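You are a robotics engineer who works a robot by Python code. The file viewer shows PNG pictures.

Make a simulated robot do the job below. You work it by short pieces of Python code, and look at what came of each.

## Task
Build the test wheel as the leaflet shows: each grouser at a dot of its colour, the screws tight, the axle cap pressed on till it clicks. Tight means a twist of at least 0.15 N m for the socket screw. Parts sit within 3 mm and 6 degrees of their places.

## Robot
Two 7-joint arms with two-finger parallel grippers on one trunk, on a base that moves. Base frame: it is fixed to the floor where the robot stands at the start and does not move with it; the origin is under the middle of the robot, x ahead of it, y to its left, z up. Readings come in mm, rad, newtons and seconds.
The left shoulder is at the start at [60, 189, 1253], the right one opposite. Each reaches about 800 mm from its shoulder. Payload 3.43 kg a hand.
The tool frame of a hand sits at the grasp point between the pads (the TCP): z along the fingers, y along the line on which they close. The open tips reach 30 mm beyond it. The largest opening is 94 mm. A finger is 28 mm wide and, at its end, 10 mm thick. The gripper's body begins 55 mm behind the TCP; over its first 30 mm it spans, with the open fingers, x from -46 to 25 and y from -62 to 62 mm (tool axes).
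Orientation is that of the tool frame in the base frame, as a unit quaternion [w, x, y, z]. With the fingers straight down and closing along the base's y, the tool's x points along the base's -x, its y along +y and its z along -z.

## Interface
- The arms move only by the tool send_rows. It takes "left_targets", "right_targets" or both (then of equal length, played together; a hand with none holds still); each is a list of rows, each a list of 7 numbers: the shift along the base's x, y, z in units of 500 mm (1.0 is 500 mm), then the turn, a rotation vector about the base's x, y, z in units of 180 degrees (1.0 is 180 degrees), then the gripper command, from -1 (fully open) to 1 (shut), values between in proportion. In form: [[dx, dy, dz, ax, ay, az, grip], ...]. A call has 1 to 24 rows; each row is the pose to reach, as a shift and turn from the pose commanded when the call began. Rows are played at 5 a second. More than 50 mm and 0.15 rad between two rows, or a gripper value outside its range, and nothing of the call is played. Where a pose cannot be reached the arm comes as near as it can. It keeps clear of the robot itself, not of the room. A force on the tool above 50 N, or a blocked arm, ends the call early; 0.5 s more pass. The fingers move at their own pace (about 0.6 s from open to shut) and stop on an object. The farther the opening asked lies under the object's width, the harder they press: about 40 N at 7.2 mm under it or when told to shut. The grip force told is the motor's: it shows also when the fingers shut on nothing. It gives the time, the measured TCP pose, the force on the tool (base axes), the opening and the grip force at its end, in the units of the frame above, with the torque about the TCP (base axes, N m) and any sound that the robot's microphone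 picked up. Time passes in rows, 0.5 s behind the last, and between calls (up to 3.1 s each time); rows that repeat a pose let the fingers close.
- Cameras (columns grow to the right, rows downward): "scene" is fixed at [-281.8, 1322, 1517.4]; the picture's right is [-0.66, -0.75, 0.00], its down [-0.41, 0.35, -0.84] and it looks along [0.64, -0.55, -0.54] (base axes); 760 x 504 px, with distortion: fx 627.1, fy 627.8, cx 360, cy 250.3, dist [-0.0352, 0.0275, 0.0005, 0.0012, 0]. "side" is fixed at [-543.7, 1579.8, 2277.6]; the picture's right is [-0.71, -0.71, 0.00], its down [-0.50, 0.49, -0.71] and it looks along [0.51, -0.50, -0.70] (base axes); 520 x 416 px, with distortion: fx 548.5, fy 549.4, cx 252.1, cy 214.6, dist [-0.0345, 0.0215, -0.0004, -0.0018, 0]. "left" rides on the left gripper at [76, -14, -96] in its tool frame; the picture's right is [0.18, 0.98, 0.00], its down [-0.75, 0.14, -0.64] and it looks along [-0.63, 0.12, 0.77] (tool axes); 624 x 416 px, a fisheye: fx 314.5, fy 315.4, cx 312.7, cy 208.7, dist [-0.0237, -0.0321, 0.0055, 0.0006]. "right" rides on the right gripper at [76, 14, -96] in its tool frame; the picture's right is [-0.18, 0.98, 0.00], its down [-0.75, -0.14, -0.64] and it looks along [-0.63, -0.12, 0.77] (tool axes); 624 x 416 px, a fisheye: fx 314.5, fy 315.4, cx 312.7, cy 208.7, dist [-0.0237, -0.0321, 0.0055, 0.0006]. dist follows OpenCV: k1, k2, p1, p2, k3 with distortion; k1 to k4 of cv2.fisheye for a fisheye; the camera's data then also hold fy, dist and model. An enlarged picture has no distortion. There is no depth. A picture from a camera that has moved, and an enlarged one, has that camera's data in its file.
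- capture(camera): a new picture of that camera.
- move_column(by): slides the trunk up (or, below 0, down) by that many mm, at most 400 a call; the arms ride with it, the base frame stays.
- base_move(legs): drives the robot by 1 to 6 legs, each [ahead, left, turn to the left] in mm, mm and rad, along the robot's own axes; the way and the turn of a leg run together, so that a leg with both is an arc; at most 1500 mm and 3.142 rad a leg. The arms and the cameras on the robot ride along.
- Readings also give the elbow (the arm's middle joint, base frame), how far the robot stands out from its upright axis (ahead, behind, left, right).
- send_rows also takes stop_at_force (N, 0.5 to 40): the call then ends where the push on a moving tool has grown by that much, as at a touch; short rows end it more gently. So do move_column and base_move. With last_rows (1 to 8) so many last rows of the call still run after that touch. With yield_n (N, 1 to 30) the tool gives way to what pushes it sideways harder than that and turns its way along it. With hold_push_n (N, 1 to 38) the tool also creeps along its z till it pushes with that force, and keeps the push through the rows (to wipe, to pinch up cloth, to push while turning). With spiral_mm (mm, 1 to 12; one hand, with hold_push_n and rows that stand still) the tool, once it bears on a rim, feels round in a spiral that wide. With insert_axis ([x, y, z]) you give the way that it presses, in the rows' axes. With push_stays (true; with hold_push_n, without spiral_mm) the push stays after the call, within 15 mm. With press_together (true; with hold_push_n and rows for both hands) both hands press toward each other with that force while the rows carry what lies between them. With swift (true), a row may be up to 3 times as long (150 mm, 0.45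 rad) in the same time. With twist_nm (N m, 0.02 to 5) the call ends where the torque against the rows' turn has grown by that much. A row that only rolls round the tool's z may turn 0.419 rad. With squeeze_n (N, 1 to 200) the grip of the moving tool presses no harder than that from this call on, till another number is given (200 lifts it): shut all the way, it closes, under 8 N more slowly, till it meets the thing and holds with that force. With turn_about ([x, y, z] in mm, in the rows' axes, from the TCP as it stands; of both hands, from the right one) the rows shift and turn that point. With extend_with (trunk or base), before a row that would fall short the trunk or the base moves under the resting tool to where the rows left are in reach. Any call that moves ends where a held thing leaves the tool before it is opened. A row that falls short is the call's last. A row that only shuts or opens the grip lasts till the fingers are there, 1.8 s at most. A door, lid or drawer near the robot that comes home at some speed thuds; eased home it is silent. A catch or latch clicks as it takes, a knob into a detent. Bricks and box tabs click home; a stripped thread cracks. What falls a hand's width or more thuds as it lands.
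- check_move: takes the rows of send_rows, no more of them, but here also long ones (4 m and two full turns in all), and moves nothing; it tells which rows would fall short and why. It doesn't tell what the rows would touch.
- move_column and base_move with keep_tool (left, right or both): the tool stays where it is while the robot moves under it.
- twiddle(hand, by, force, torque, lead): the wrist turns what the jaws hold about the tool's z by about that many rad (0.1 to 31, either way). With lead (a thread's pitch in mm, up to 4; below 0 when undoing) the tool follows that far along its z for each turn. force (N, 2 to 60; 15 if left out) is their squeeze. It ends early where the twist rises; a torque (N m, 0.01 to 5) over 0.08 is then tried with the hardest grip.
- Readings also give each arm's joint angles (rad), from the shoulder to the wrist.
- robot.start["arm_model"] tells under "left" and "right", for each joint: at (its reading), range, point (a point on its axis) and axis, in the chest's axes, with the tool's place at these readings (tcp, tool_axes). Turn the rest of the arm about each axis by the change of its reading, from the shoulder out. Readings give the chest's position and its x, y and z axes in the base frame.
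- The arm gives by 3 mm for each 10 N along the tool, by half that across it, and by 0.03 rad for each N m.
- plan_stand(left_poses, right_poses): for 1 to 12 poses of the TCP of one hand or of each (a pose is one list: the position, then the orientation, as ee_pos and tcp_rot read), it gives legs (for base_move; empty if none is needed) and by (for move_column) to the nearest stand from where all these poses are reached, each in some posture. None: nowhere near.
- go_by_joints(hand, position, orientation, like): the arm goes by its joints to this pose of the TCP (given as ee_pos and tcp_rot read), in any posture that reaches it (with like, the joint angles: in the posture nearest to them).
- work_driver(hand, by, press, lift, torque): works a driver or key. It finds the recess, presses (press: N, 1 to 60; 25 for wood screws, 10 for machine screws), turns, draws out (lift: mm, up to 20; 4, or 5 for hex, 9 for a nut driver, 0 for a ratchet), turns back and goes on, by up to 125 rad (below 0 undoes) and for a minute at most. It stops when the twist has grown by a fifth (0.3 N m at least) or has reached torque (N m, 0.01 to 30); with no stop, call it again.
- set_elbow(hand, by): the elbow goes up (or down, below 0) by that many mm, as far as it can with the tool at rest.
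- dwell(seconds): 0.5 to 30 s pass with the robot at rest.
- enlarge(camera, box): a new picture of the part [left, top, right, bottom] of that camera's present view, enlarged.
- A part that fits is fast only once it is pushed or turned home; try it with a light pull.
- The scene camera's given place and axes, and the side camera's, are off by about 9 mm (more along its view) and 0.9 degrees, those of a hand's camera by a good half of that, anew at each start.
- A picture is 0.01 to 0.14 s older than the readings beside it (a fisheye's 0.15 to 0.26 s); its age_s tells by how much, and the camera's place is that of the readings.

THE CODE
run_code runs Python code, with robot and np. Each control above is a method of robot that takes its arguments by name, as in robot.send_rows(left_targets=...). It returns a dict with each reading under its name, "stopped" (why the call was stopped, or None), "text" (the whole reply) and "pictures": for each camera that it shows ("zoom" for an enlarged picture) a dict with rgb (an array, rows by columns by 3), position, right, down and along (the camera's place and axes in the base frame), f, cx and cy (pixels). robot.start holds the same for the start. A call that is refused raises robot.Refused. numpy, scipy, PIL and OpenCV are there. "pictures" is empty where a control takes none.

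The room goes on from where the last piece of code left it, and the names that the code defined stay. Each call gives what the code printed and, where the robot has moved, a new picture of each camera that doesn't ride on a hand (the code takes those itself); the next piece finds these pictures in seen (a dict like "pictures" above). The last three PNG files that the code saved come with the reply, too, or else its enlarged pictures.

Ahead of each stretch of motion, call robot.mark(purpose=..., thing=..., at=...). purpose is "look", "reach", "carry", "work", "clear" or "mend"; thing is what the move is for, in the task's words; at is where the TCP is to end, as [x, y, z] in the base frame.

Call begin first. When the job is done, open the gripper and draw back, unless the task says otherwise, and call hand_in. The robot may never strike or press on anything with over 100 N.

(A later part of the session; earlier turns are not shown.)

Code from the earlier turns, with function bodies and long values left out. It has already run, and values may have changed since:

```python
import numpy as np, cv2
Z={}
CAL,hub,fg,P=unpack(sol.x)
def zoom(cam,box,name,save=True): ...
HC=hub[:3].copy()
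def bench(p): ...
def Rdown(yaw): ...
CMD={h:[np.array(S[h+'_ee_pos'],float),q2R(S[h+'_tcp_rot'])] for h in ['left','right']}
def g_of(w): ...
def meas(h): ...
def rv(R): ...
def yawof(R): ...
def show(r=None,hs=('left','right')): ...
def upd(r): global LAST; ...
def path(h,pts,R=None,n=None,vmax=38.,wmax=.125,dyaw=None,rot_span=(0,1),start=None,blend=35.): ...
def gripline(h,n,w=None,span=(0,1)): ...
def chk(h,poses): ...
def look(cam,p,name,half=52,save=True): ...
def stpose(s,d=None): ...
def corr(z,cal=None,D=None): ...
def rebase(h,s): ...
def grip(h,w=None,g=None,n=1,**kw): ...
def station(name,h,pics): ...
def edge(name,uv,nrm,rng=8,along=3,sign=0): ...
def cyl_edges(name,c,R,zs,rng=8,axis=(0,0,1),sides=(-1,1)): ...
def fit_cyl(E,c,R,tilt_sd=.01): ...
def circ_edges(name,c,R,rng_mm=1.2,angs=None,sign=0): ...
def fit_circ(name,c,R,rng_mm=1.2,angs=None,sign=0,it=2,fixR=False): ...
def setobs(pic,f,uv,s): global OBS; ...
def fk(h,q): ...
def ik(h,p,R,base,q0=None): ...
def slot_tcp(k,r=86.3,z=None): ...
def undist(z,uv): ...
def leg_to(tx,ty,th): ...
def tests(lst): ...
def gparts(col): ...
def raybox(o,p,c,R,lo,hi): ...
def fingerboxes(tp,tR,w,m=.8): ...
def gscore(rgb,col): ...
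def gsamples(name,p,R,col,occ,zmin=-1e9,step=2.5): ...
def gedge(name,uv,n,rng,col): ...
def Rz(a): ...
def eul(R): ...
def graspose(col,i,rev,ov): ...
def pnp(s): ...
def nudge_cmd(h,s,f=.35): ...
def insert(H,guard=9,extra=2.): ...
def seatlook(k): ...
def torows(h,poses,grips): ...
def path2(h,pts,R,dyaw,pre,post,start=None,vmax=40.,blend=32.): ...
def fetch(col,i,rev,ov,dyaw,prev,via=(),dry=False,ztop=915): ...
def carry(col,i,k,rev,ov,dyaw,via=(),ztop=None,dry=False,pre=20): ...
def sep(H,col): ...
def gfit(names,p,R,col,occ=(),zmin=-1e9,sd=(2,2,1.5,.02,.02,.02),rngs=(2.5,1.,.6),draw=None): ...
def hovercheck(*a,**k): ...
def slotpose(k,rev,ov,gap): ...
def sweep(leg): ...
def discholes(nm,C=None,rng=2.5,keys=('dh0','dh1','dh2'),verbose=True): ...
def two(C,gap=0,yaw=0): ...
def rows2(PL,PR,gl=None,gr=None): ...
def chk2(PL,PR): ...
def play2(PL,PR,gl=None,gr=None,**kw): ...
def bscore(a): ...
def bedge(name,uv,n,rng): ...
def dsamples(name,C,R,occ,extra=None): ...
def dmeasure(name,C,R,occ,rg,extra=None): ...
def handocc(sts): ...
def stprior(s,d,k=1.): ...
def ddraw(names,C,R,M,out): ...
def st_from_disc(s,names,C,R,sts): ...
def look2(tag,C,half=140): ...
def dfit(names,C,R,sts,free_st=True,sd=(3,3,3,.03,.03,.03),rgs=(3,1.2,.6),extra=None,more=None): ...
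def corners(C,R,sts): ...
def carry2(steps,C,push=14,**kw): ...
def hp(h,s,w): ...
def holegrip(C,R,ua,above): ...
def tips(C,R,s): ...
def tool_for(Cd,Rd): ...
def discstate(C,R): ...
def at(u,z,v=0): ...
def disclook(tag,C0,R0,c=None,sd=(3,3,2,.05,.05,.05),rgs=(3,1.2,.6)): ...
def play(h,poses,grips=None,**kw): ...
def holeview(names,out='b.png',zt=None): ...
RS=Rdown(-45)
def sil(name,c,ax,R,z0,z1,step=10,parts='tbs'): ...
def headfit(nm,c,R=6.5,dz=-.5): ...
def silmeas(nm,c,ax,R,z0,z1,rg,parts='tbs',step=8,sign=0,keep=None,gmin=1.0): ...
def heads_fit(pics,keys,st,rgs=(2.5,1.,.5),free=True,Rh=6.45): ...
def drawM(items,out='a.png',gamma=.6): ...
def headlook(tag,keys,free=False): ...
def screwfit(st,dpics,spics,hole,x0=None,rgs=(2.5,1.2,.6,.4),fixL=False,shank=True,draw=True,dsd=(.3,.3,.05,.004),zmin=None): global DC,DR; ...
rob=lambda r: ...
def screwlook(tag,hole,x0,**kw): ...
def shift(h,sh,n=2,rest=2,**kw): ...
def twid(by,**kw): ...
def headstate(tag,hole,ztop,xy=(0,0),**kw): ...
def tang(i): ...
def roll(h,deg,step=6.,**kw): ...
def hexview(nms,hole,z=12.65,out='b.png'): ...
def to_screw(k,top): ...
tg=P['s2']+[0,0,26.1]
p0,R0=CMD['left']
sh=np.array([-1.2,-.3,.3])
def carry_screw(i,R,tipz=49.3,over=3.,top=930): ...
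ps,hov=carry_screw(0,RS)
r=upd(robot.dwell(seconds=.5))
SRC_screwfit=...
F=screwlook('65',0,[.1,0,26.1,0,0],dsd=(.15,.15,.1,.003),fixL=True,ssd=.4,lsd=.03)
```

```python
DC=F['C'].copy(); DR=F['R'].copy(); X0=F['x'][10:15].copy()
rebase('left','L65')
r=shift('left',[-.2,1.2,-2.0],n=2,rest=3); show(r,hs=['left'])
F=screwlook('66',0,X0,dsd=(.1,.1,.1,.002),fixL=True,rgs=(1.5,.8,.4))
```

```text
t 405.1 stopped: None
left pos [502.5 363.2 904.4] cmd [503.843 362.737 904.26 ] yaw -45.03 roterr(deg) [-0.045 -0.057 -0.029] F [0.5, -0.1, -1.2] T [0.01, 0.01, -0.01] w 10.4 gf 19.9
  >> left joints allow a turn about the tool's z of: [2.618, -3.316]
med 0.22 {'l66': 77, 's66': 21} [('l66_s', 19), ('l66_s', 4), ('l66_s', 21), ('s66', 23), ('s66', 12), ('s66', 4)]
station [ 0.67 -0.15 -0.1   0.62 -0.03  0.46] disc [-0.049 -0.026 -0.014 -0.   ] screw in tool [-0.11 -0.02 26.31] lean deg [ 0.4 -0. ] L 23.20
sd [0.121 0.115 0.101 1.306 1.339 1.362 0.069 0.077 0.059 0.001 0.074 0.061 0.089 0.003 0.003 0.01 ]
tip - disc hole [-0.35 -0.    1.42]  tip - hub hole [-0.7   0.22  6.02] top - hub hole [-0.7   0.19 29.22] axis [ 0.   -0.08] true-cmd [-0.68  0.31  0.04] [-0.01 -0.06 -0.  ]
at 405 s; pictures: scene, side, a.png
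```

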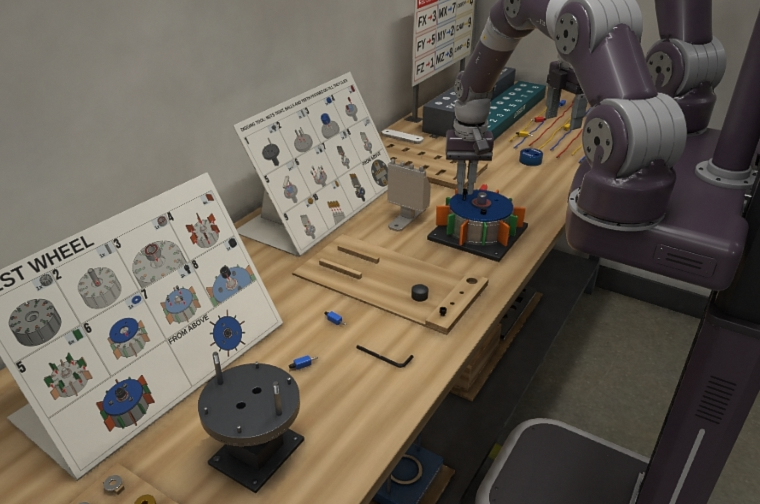

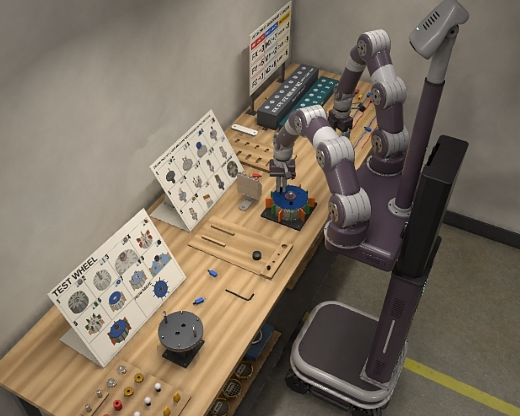

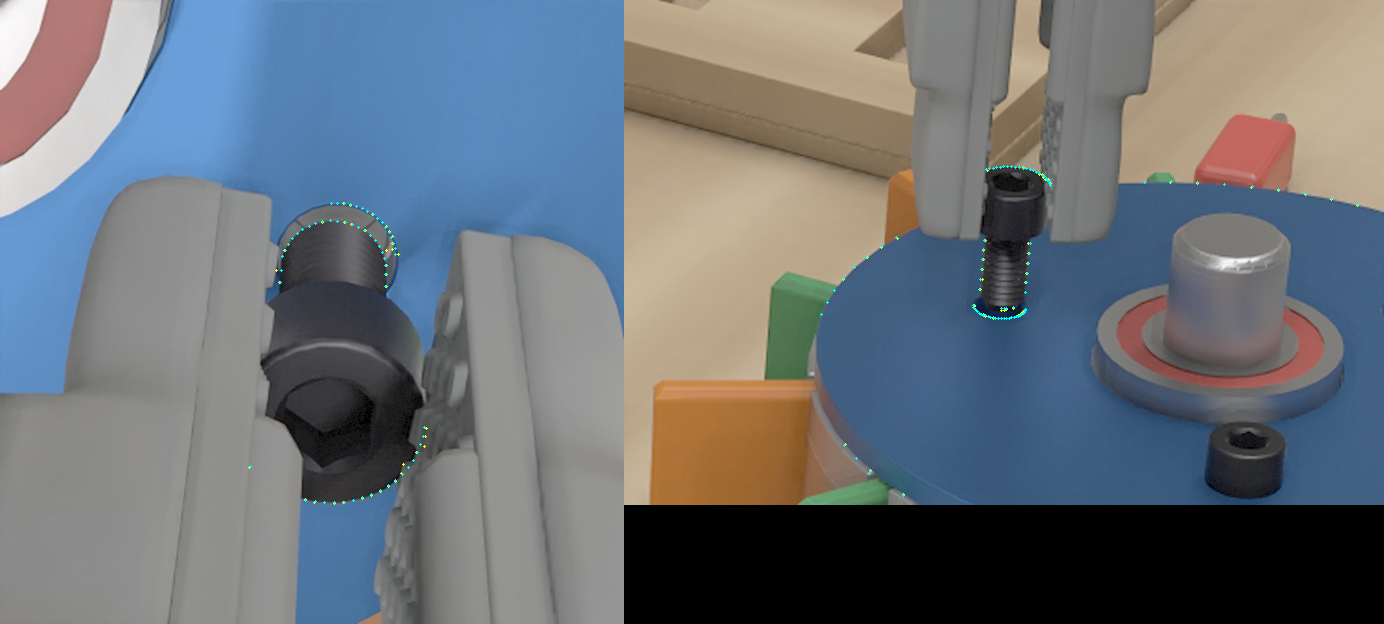

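```python
rebase('left','L66'); p0,R0=CMD['left']
offs=[(.3,0,-1),(.35,-.05,-2.5),(.45,-.1,-4.2),(.5,-.15,-5.8),(.5,-.15,-7.5),(.5,-.15,-9),(.5,-.15,-10.2),(.5,-.15,-11.2),(.5,-.15,-12.0),(.5,-.15,-12.7)]
robot.mark(purpose='work',thing='second socket screw, into its hole and turned in',at=[float(x) for x in p0+offs[-2]])
r=play('left',[(p0+np.array(o),R0) for o in offs],stop_at_force=4)
r=upd(robot.dwell(seconds=0.5)); show(r,hs=['left'])
F=screwlook('67',0,X0,dsd=(.1,.1,.1,.002),fixL=True,rgs=(1.5,.8,.4),ssd=.3); print('contact tips',stpose('L67')[0][2]-31.3-HC[2])
```

```text
!! stopped in row 10 (left hand): the force on the tool changed by as much as was asked; the commanded pose now lies on the row's line, as far along as the tool got
t 408.2 stopped: None
left pos [504.  363.8 893.5] cmd [503.667 362.899 893.5  ] yaw -45.03 roterr(deg) [ 0.008  0.108 -0.026] F [-1.9, 0.1, -0.1] T [-0.01, 0.0, -0.01] w 10.4 gf 19.8
med 0.23 {'l67': 71, 's67': 30} [('l67_s', 20), ('s67', 23), ('s67', 2)]
station [-0.14 -1.   -0.64 -0.19 -0.53  0.35] disc [ 0.022  0.078 -0.092  0.001] screw in tool [-0.22  0.01 26.44] lean deg [0.36 0.  ] L 23.20
sd [0.119 0.118 0.114 1.332 1.395 1.388 0.07  0.078 0.057 0.002 0.132 0.081 0.154 0.005 0.005 0.01 ]
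tip - disc hole [  0.33  -0.46 -10.07]  tip - hub hole [ 0.04 -0.09 -5.55] top - hub hole [ 0.06 -0.11 17.65] axis [ 0.06 -0.05] true-cmd [ 0.2  -0.1  -0.64] [-0.    0.08 -0.01]
contact tips 12.791988246098185
at 408 s; pictures: scene, side, a.png
```

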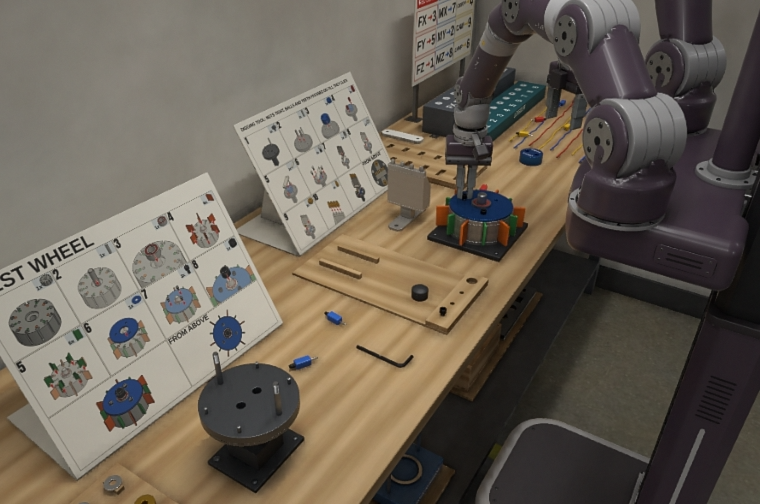

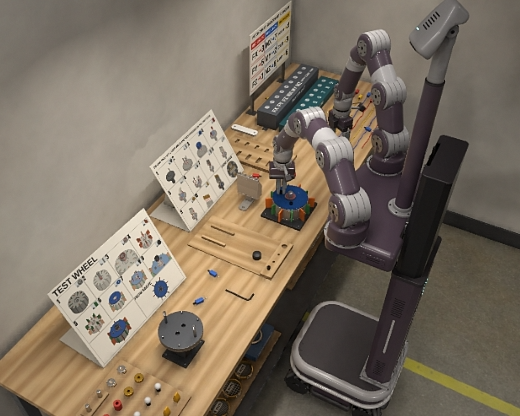

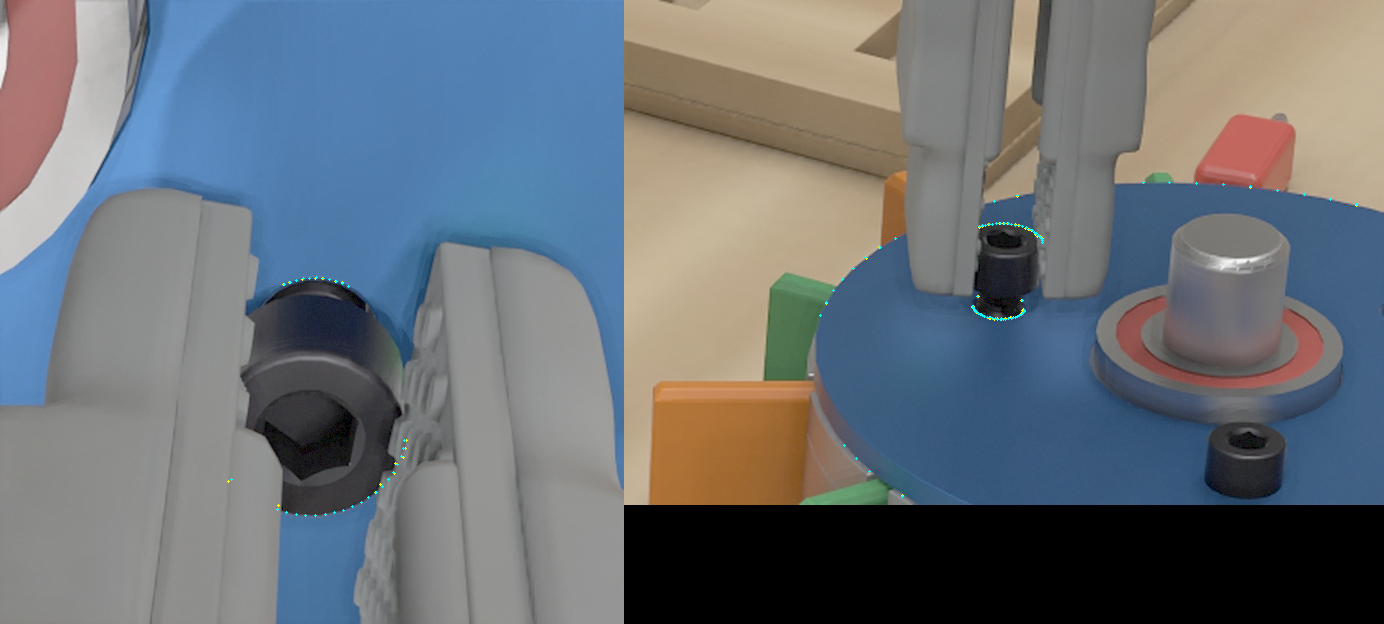

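```python
r=twid(7.85,force=15,lead=1.25)
F=headstate('68',0,16.1)
```

```text
!! fingers rolled: 7.854
  !! strokes: 4
moved [-0.2 -0.6 -1.4] yaw -45.028265653191134 -> -135.8431195848628
t 433.2 stopped: None
left pos [503.8 363.2 892.1] cmd [503.8 363.2 892.1] yaw -135.84 roterr(deg) [0. 0. 0.] F [0.5, -0.5, 0.6] T [0.0, 0.03, -0.01] w 19.1 gf 0.0
  >> fingers rolled: 7.854
  >> strokes: 4
med 0.26 {'l68': 40, 's68': 24} [('l68_s', 31)]
station [ 1.38  0.3   0.16 -1.72  1.35  1.15] disc [-0.08   0.116 -0.065  0.   ] screw in tool [-0.3  -0.25 27.7 ] lean deg [-0.01 -0.01] L 23.20
sd [0.226 0.223 0.345 1.49  1.515 1.542 0.115 0.127 0.077 0.005 0.535 0.085 0.804 0.005 0.005 0.01 ]
tip - disc hole [  1.25  -0.15 -11.95]  tip - hub hole [ 0.86  0.24 -7.4 ] top - hub hole [ 0.81  0.5  15.8 ] axis [-0.13  0.63] true-cmd [1.38 0.3  0.16] [-0.1   0.08  0.07]
contact tips above hub 12.20 (bearing 9.7); head top 15.80 (on the hole axis 14.35); head bottom above the disc 1.80; hand off axis [0.92 0.72]
at 433 s; pictures: scene, side, a.png
```

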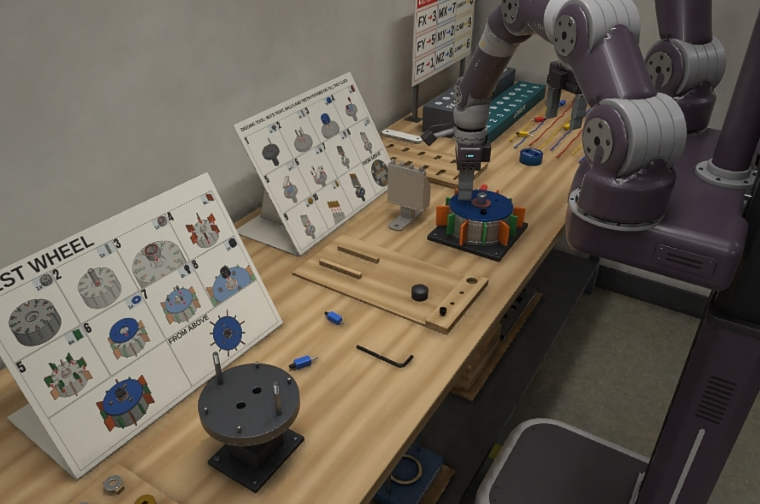

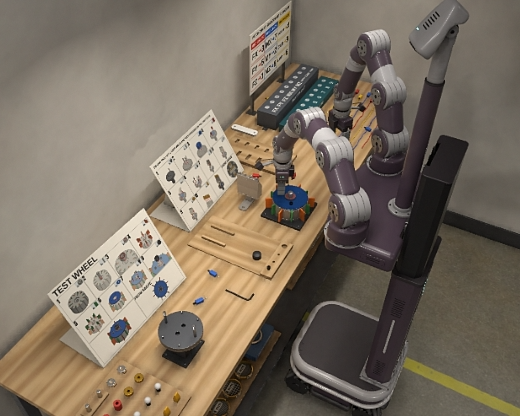

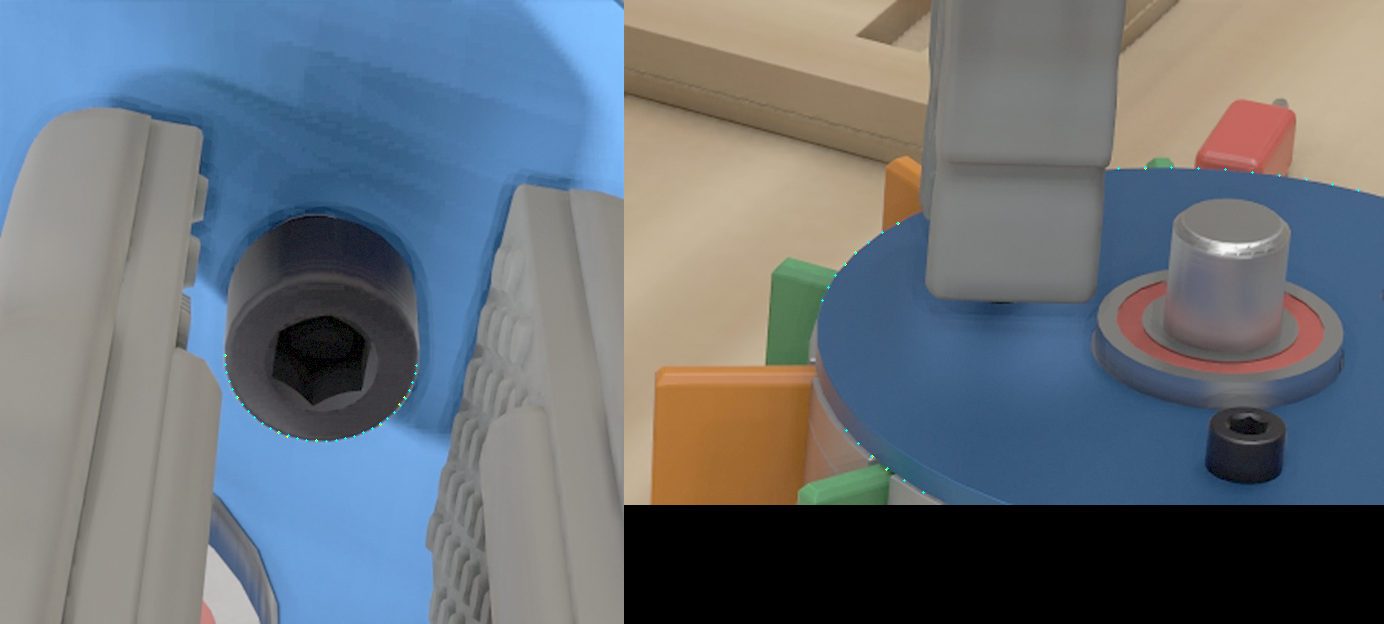

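```python
def headstate(tag,hole,ztop,xy=(0,0),**kw):
    tp,tR=meas('left')
    zoom('left',[108,4,516,412],'l'+tag,save=False); look('left',tp+tR@[0,0,34],'l%s_s'%tag,45,save=False); station('L'+tag,'left',['l'+tag,'l%s_s'%tag]); look('scene',P['hole%d'%hole]+[0,0,12],'s'+tag,20,save=False); look('scene',HC+[0,0,8],'sw'+tag,36,save=False)
    x0=np.append(tR.T@(P['hole%d'%hole]+[0,0,ztop]-tp),[0,0])
    F=screwfit('L'+tag,['l'+tag,'sw'+tag],['l%s_s'%tag,'s'+tag],hole,x0=x0,dsd=(.1,.1,.05,.003),fixL=True,shank=False,ssd=1.5,**kw)
    tp,tR=stpose('L'+tag); o=corr(Z['l%s_s'%tag])[0]; d=F['c']-o; h=P['hole%d'%hole][:2]+xy; t=((h-o[:2])@d[:2])/(d[:2]@d[:2]); c=o+t*d
    print('contact tips above hub %.2f (bearing 9.7); head top %.2f (on the hole axis %.2f); head bottom above the disc %.2f; hand off axis'%(tp[2]-31.3-HC[2],F['c'][2]-HC[2],c[2]-HC[2],c[2]-8-F['C'][2]),(tp+tR[:,2]*30-c)[:2].round(2))
    F['ca']=c
    a=np.linspace(0,2*np.pi,90); e=np.stack([np.cos(a),np.sin(a),0*a],1)
    drawM([('l'+tag,np.vstack([F['C']+69*e,P['bring']+21*e]),[])],'b.png',.7)
    return F
F=headstate('69',0,16.1)
```

```text
med 0.21 {'l69': 46, 'sw69': 69} [('l69_s', 31)]
station [ 0.52 -0.76  0.11 -1.72  1.    1.21] disc [ 0.047  0.085 -0.02   0.   ] screw in tool [-0.3  -0.25 27.71] lean deg [-0.01 -0.01] L 23.20
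sd [0.25  0.173 0.391 1.516 1.504 1.542 0.078 0.079 0.043 0.003 0.534 0.085 0.802 0.005 0.005 0.01 ]
tip - disc hole [  0.27  -1.17 -12.06]  tip - hub hole [ 0.01 -0.82 -7.46] top - hub hole [-0.05 -0.56 15.74] axis [-0.15  0.63] true-cmd [ 0.52 -0.76  0.11] [-0.1   0.06  0.07]
contact tips above hub 12.14 (bearing 9.7); head top 15.74 (on the hole axis 16.52); head bottom above the disc 3.92; hand off axis [ 0.11 -0.37]
at 433 s; pictures: a.png, b.png
```

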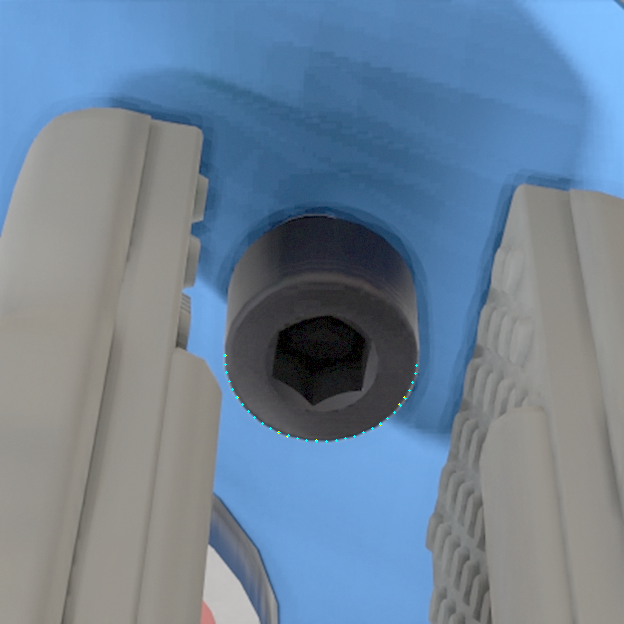

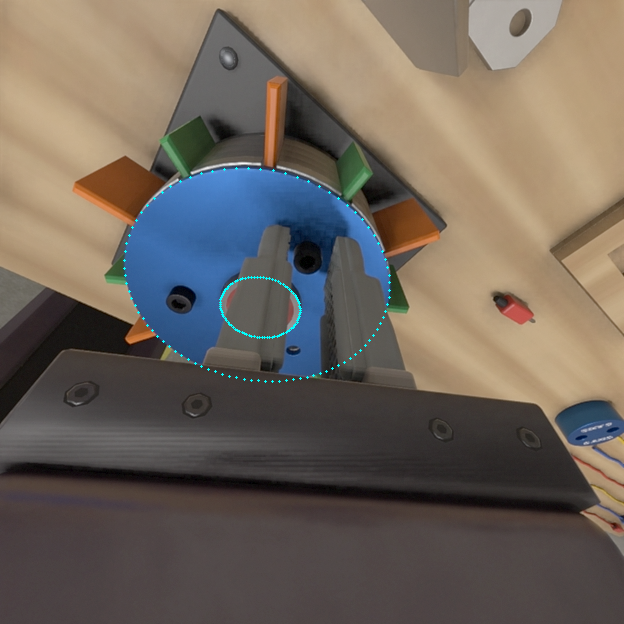

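```python
r=twid(19.5,force=35,lead=0.45,torque=0.18)
F=headstate('70',0,12.8)
```

```text
!! fingers rolled: 17.331
  !! strokes: 8
  !! stopped: the twist at the wrist rose to the torque asked for
moved [ 0.3  0.9 -1.6] yaw -135.8431195848628 -> -3.3243711694785962
t 502.3 stopped: the twist at the wrist rose to the torque asked for
left pos [504.1 364.1 890.5] cmd [504.1 364.1 890.5] yaw -3.32 roterr(deg) [0. 0. 0.] F [1.1, 0.7, 0.0] T [0.0, -0.01, 0.0] w 18.7 gf 0.1
  >> fingers rolled: 17.331
  >> strokes: 8
  >> stopped: the twist at the wrist rose to the torque asked for
med 0.17 {'l70': 62, 'sw70': 63} [('l70_s', 31), ('s70', 6)]
station [-0.01 -1.27 -0.62 -0.42  0.48  0.42] disc [ 0.051  0.034  0.002 -0.   ] screw in tool [-0.    0.05 28.46] lean deg [-0.02  0.01] L 23.20
sd [0.181 0.161 0.145 1.501 1.495 1.524 0.08  0.079 0.043 0.003 0.14  0.043 0.207 0.005 0.005 0.01 ]
tip - disc hole [  0.57  -0.72 -15.16]  tip - hub hole [  0.32  -0.43 -10.54] top - hub hole [ 0.19 -0.14 12.66] axis [-0.32  0.71] true-cmd [-0.01 -1.27 -0.62] [-0.02  0.03  0.02]
contact tips above hub 9.81 (bearing 9.7); head top 12.66 (on the hole axis 12.95); head bottom above the disc 0.34; hand off axis [ 0.18 -0.06]
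at 502 s; pictures: scene, side, a.png, b.png
```

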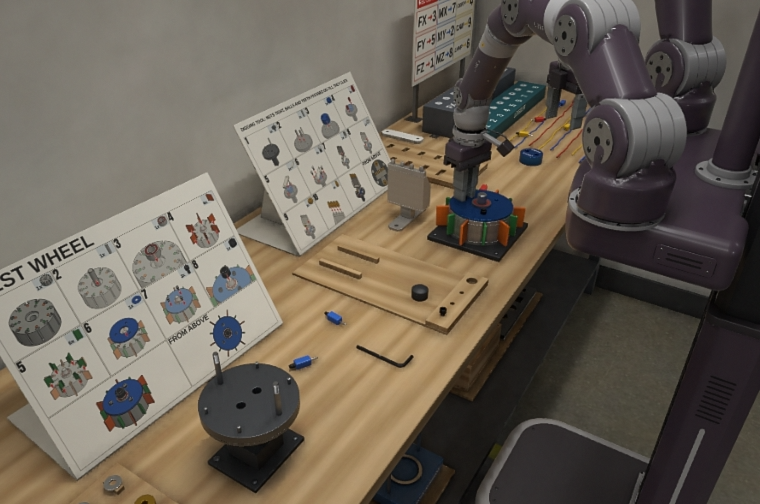

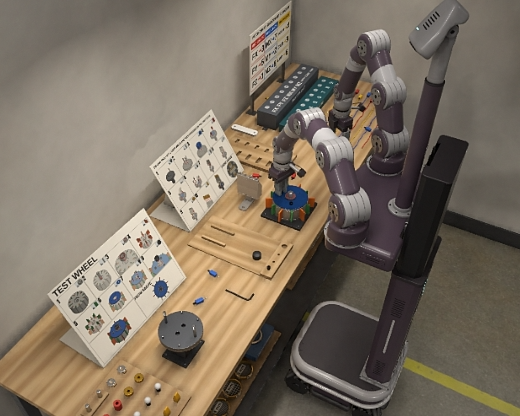

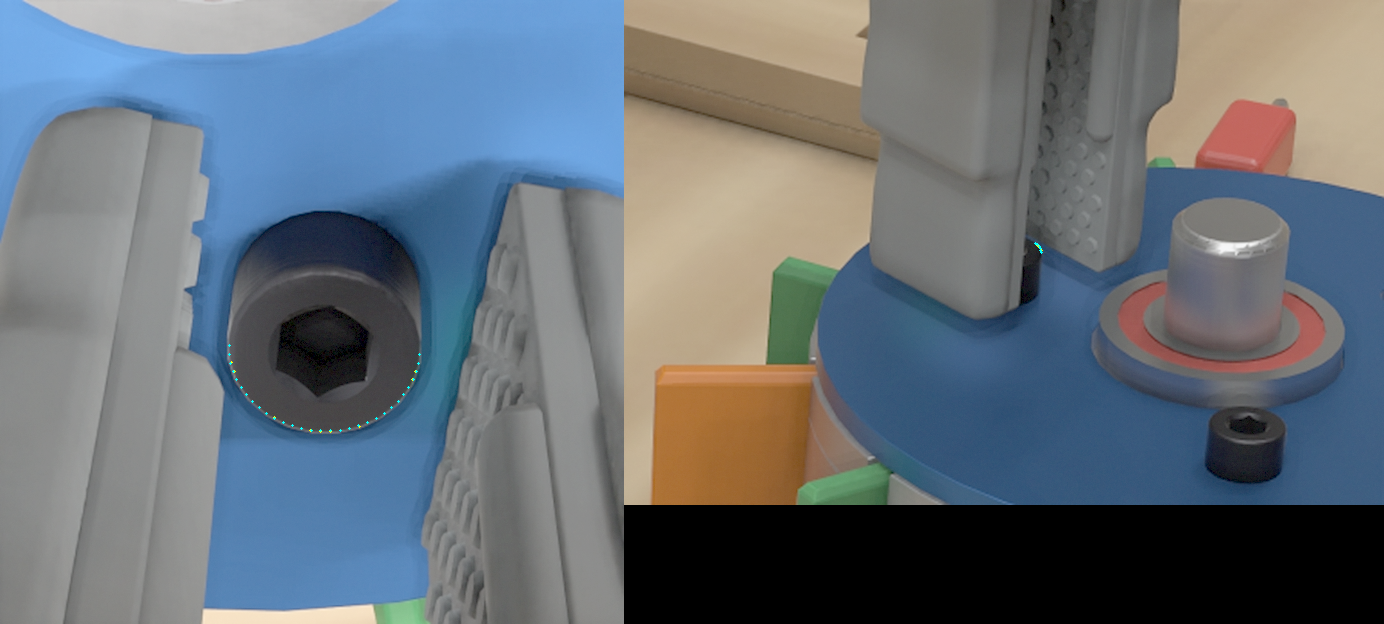

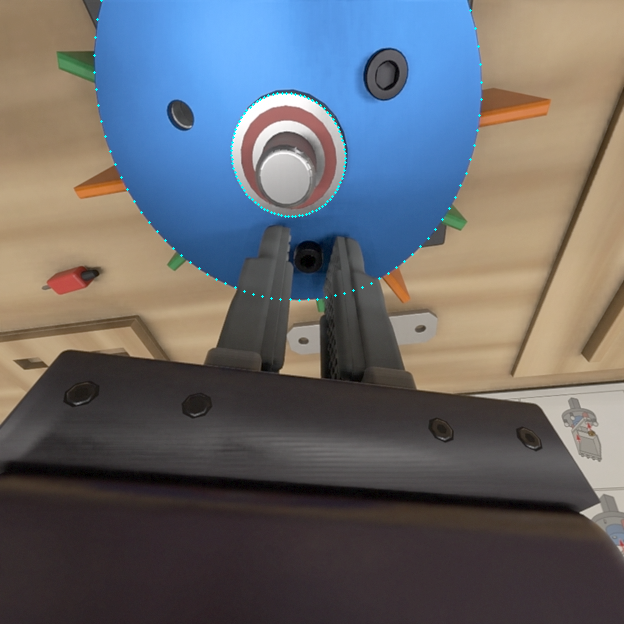

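```python
DC=F['C'].copy(); DR=F['R'].copy()
rebase('left','L70'); print(tang(0)+180)
tg=np.array([*P['hole0'][:2],HC[2]+31.3+6.9])
ps=path('left',[tg],Rdown(19),n=4); print(chk('left',ps))
r=play('left',ps,[g_of(19)]*4,stop_at_force=6)
r=grip('left',g=1.); show(r,hs=['left'])
look('left',P['hole0']+[0,0,12],'l71',45,save=False)
r=roll('left',20,step=4,twist_nm=0.3); show(r,hs=['left'])
look('left',P['hole0']+[0,0,12],'l72',45,save=False)
hexview(['l70_s','l71','l72'],0)
```

```text
17.110686682165067
every row is in reach
t 504.1 stopped: None
left pos [504.8 363.7 887.2] cmd [504.056 362.668 886.967] yaw 19.34 roterr(deg) [ 0.057 -0.339  0.339] F [1.1, -2.0, 0.0] T [-0.06, 0.03, -0.04] w 12.0 gf 39.7
  >> left joints allow a turn about the tool's z of: [3.665, -2.269]
t 506.0 stopped: None
left pos [503.5 364.1 888.2] cmd [504.056 362.668 886.967] yaw -0.92 roterr(deg) [ 0.228 -0.117  0.083] F [-0.1, 3.7, 2.4] T [0.15, 0.06, 0.11] w 10.5 gf 39.7
  >> left joints allow a turn about the tool's z of: [3.316, -2.618]
at 506 s; pictures: scene, side, b.png
```

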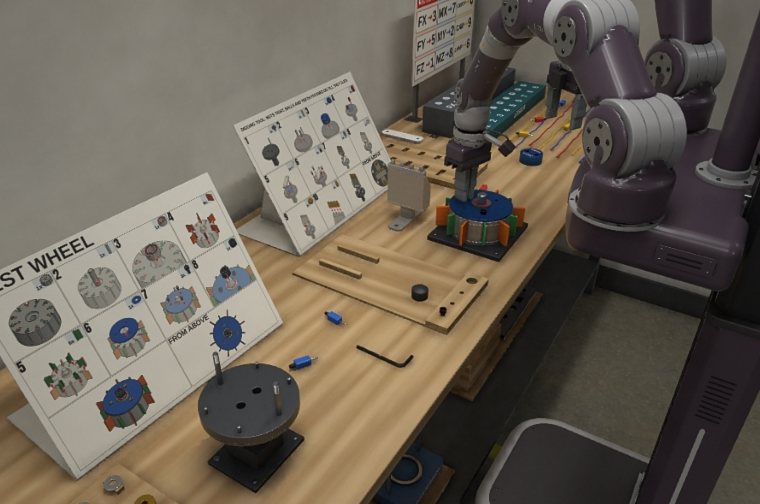

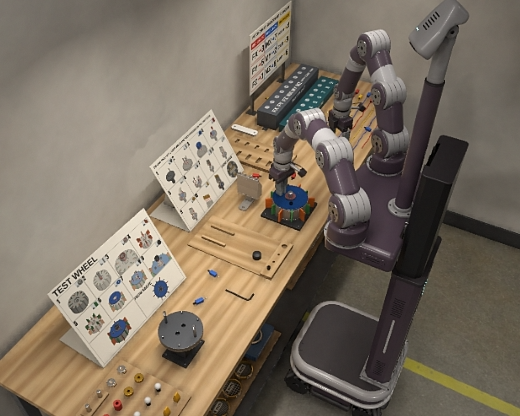

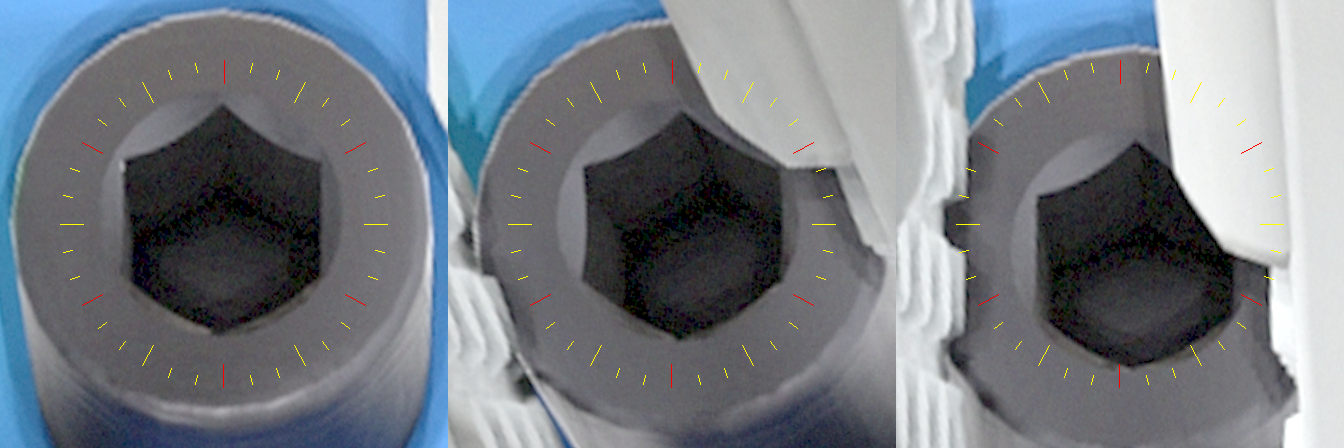

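```python
F=headstate('73',0,12.7)
print('true-cmd',stpose('L73')[0]-CMD['left'][0])
```

```text
med 0.24 {'l73': 60, 'sw73': 65} [('l73_s', 19)]
station [ 0.3  -1.53 -0.48 -0.32 -0.56  0.43] disc [ 0.06   0.12  -0.027 -0.   ] screw in tool [-0.71 -0.26 26.45] lean deg [0.01 0.01] L 23.20
sd [0.198 0.163 0.147 1.507 1.509 1.535 0.081 0.081 0.044 0.003 0.787 0.17  1.199 0.005 0.005 0.01 ]
tip - disc hole [  0.76  -0.57 -15.28]  tip - hub hole [  0.58  -0.18 -10.7 ] top - hub hole [ 0.52 -0.26 12.5 ] axis [-0.14 -0.22] true-cmd [-0.25 -0.09  0.76] [ 0.21 -0.15  0.11]
contact tips above hub 7.66 (bearing 9.7); head top 12.50 (on the hole axis 13.28); head bottom above the disc 0.69; hand off axis [-0.22  0.35]
true-cmd [-0.253 -0.093  0.756]
at 506 s; pictures: a.png, b.png
```

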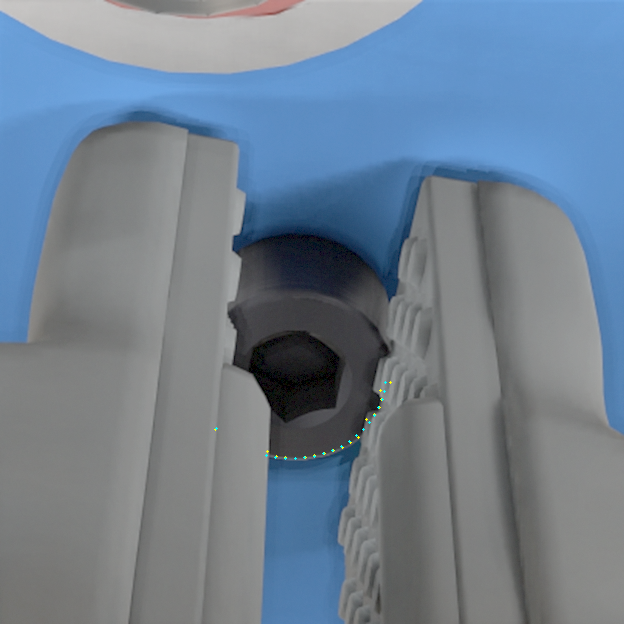

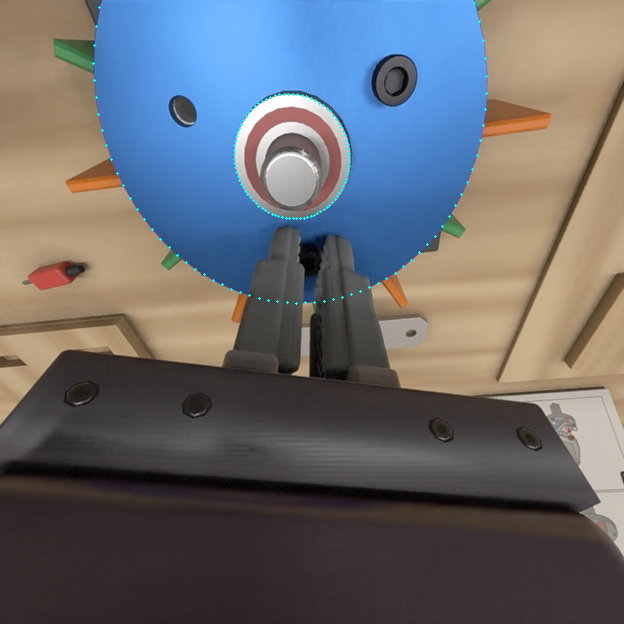

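```python
p0,R0=CMD['left']; tg=np.array([*P['hole0'][:2],HC[2]+31.3+5.7])+[.1,-.2,0]
ps=[(p0,R0),(p0,R0)]+path('left',[tg],Rdown(30),n=5)
robot.mark(purpose='work',thing='second socket screw, tightened',at=[float(x) for x in tg])
r=play('left',ps,[g_of(19)]*len(ps),stop_at_force=8); show(r,hs=['left'])
r=grip('left',g=1.); show(r,hs=['left'])
look('left',P['hole0']+[0,0,12],'l74',45,save=False); look('scene',P['hole0']+[0,0,12],'s74',20)
```

```text
t 508.9 stopped: None
left pos [502.6 363.  887.2] cmd [504.156 362.468 885.767] yaw 30.02 roterr(deg) [ 0.089 -0.332  0.018] F [-0.2, 0.6, 0.6] T [0.01, 0.0, -0.01] w 19.2 gf 0.0
  >> left joints allow a turn about the tool's z of: [3.84, -1.92]
t 509.4 stopped: None
left pos [502.6 362.7 887.5] cmd [504.156 362.468 885.767] yaw 30.02 roterr(deg) [ 0.089 -0.332  0.018] F [-1.6, -0.7, 0.2] T [-0.12, -0.03, -0.01] w 11.8 gf 39.8
  >> left joints allow a turn about the tool's z of: [3.84, -1.92]
at 509 s; pictures: scene, side, s74.png
```

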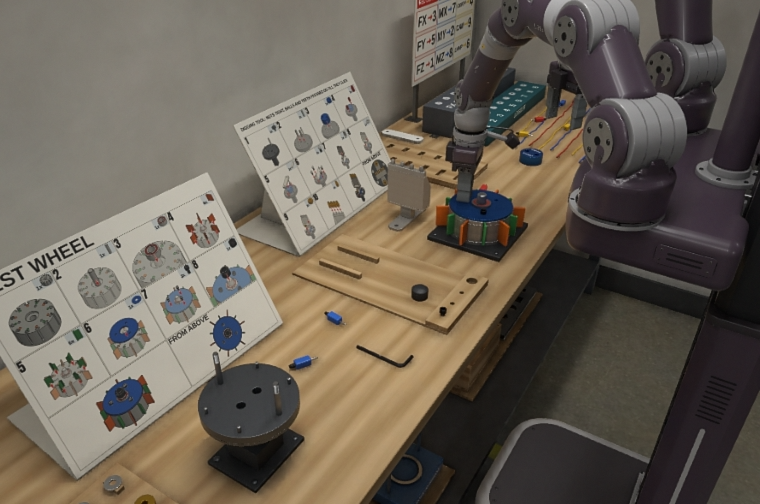

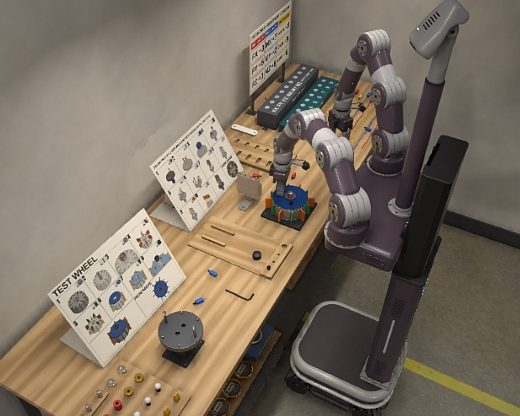

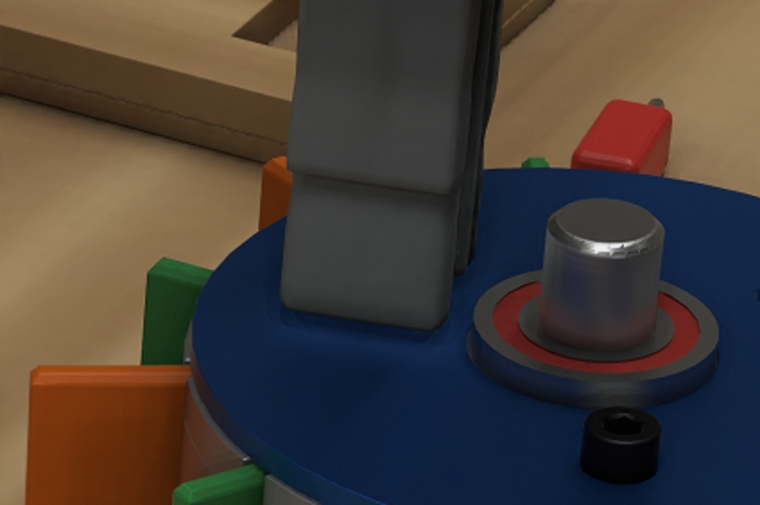

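```python
r=roll('left',30,step=3,twist_nm=0.22); show(r,hs=['left'])
look('left',P['hole0']+[0,0,12],'l75',45,save=False)
hexview(['l70_s','l74','l75'],0)
```

```text
t 512.9 stopped: None
left pos [502.7 362.9 887.3] cmd [504.156 362.468 885.767] yaw 0.34 roterr(deg) [ 0.229 -0.115  0.344] F [-0.7, 1.1, 0.3] T [0.0, 0.02, 0.1] w 11.4 gf 39.6
  >> left joints allow a turn about the tool's z of: [3.316, -2.443]
at 513 s; pictures: scene, side, b.png
```

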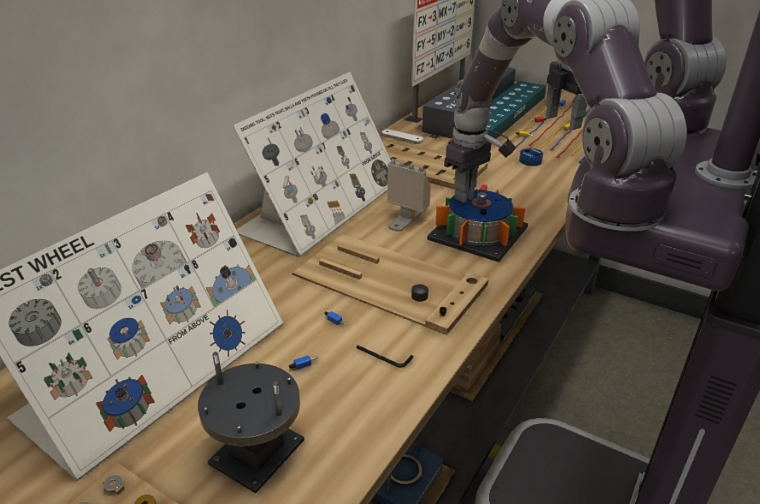

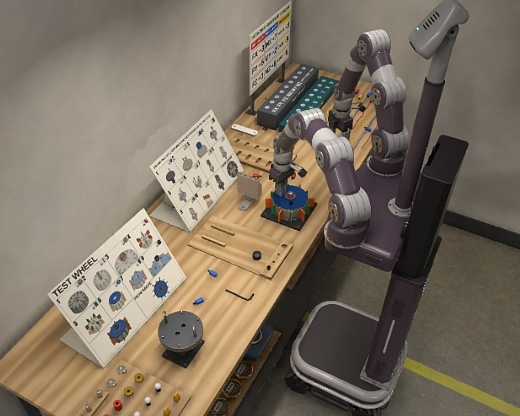

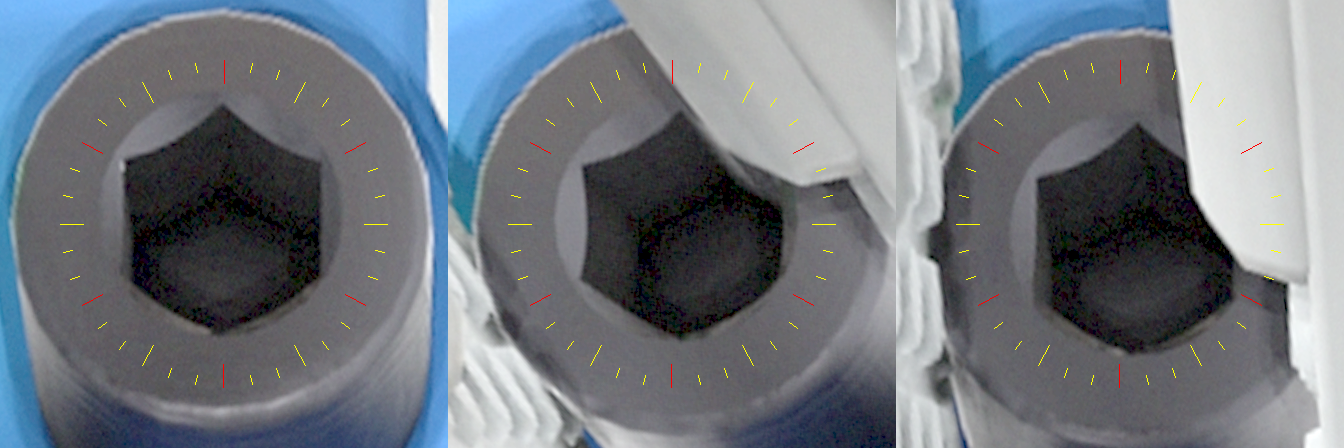

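```python
DONE=[1,0]
ps,gs=to_screw('s3',922); print(len(ps),chk('left',ps))
for p,R in ps: print(bench(p).round(0),round(p[2]-31.3-HC[2]),round(np.linalg.norm((p-HC)[:2])),round(yawof(R)))
robot.mark(purpose='clear',thing='second socket screw',at=[float(x) for x in ps[2][0]])
r=play('left',ps[:1],gs[:1]); print(r['left_width'],r['left_ft_torque'])
robot.mark(purpose='reach',thing='third socket screw',at=[float(x) for x in P['s3']+[0,0,26.1]])
r=play('left',ps[1:],gs[1:]); r=upd(robot.dwell(seconds=.5)); show(r,hs=['left'])
tp,tR=headlook('76',['s3'])
look('left',np.array([379,621,800.]),'l76_cap',75); Z['l76_cap']['st']='L76'; look('scene',np.array([379,621,797.]),'s76_cap',18)
```

```text
16 every row is in reach
[586. 205. 886.] 6 41 0
[586. 205. 887.] 7 41 0
[586. 205. 895.] 15 41 0
[586. 206. 904.] 24 41 0
[581. 218. 920.] 40 39 0
[570. 250. 920.] 40 52 -1
[557. 286. 918.] 38 81 -8
[545. 321. 916.] 36 116 -14
[532. 357. 914.] 34 152 -21
[520. 392. 913.] 33 188 -28
[507. 428. 911.] 31 225 -34
[495. 463. 909.] 29 263 -41
[483. 497. 898.] 18 298 -45
[474. 521. 876.] -4 323 -45
[472. 527. 855.] -25 329 -45
[472. 527. 846.] -34 330 -45
19.5 [-0.03, 0.0, -0.04]
t 517.6 stopped: None
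left pos [303.5 641.1 845. ] cmd [304.258 638.759 845.664] yaw -44.82 roterr(deg) [-0.3   -0.124  0.184] F [-0.9, 0.4, -1.5] T [-0.04, 0.04, 0.02] w 23.4 gf 0.0
med 0.27 [-0.31 -0.82  0.12 -0.3  -0.58 -0.39  0.    0.    0.  ] sd [0.22 0.17 0.4  1.55 2.13 1.63 0.05 0.05 0.05]
in tool [-1.611 -0.253 36.767] true-cmd [-1.065  1.519 -0.543] [-0.317 -0.157  0.161]
at 518 s; pictures: scene, side, a.png, l76_cap.png, s76_cap.png
```

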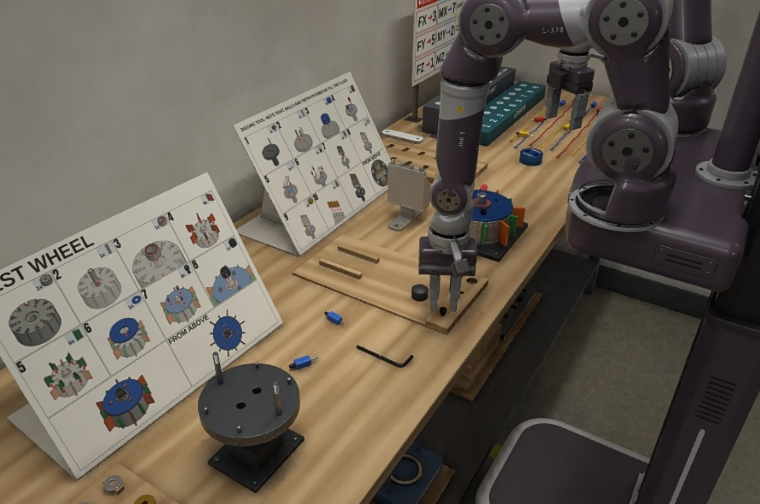

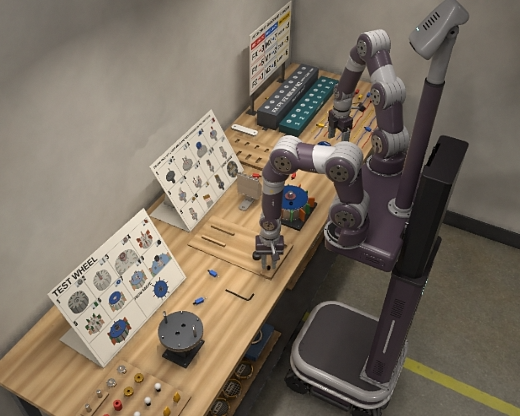

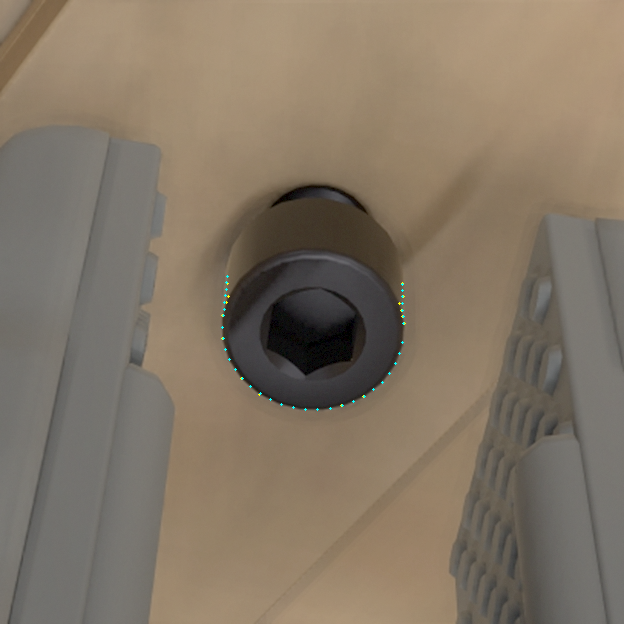

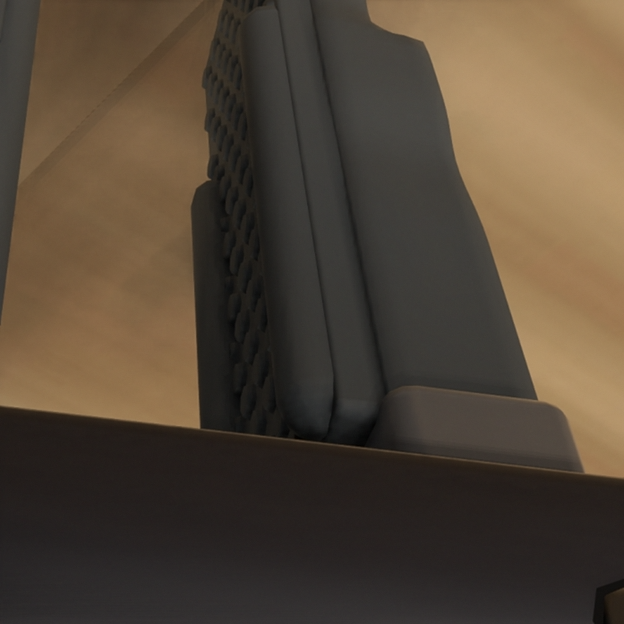

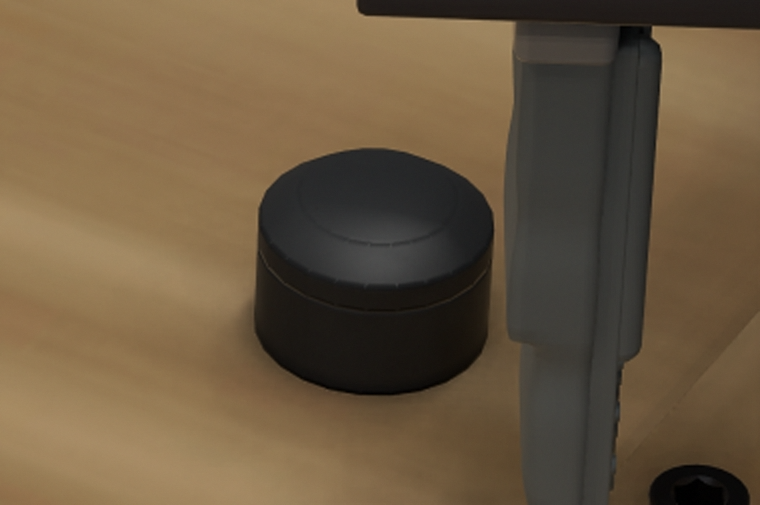

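```python
nudge_cmd('left','L76',.35)
tg=P['s3']+[0,0,26.4]
ps=path('left',[np.array([tg[0],tg[1],tg[2]+6]),tg],RS,n=4,blend=3); ps+=[ps[-1]]*2
r=play('left',ps,gripline('left',len(ps),19,(.2,.7))); show(r,hs=['left'])
tp,tR=headlook('77',['s3'])
```

```text
t 518.8 stopped: None
left pos [305.5 639.6 834.5] cmd [304.258 638.759 834.764] yaw -44.92 roterr(deg) [-0.256 -0.018  0.078] F [-0.1, 0.4, -0.4] T [0.01, 0.01, 0.02] w 19.0 gf 0.1
  >> left joints allow a turn about the tool's z of: [4.538, -6.283]
med 0.39 [-1.29  0.38  0.21  0.14 -0.21  0.86  0.   -0.   -0.  ] sd [0.23 0.19 0.41 1.53 1.56 1.91 0.05 0.05 0.05]
in tool [-0.803 -0.758 26.354] true-cmd [-0.048  1.217 -0.051] [-0.248 -0.031  0.127]
at 519 s; pictures: scene, side, a.png
```

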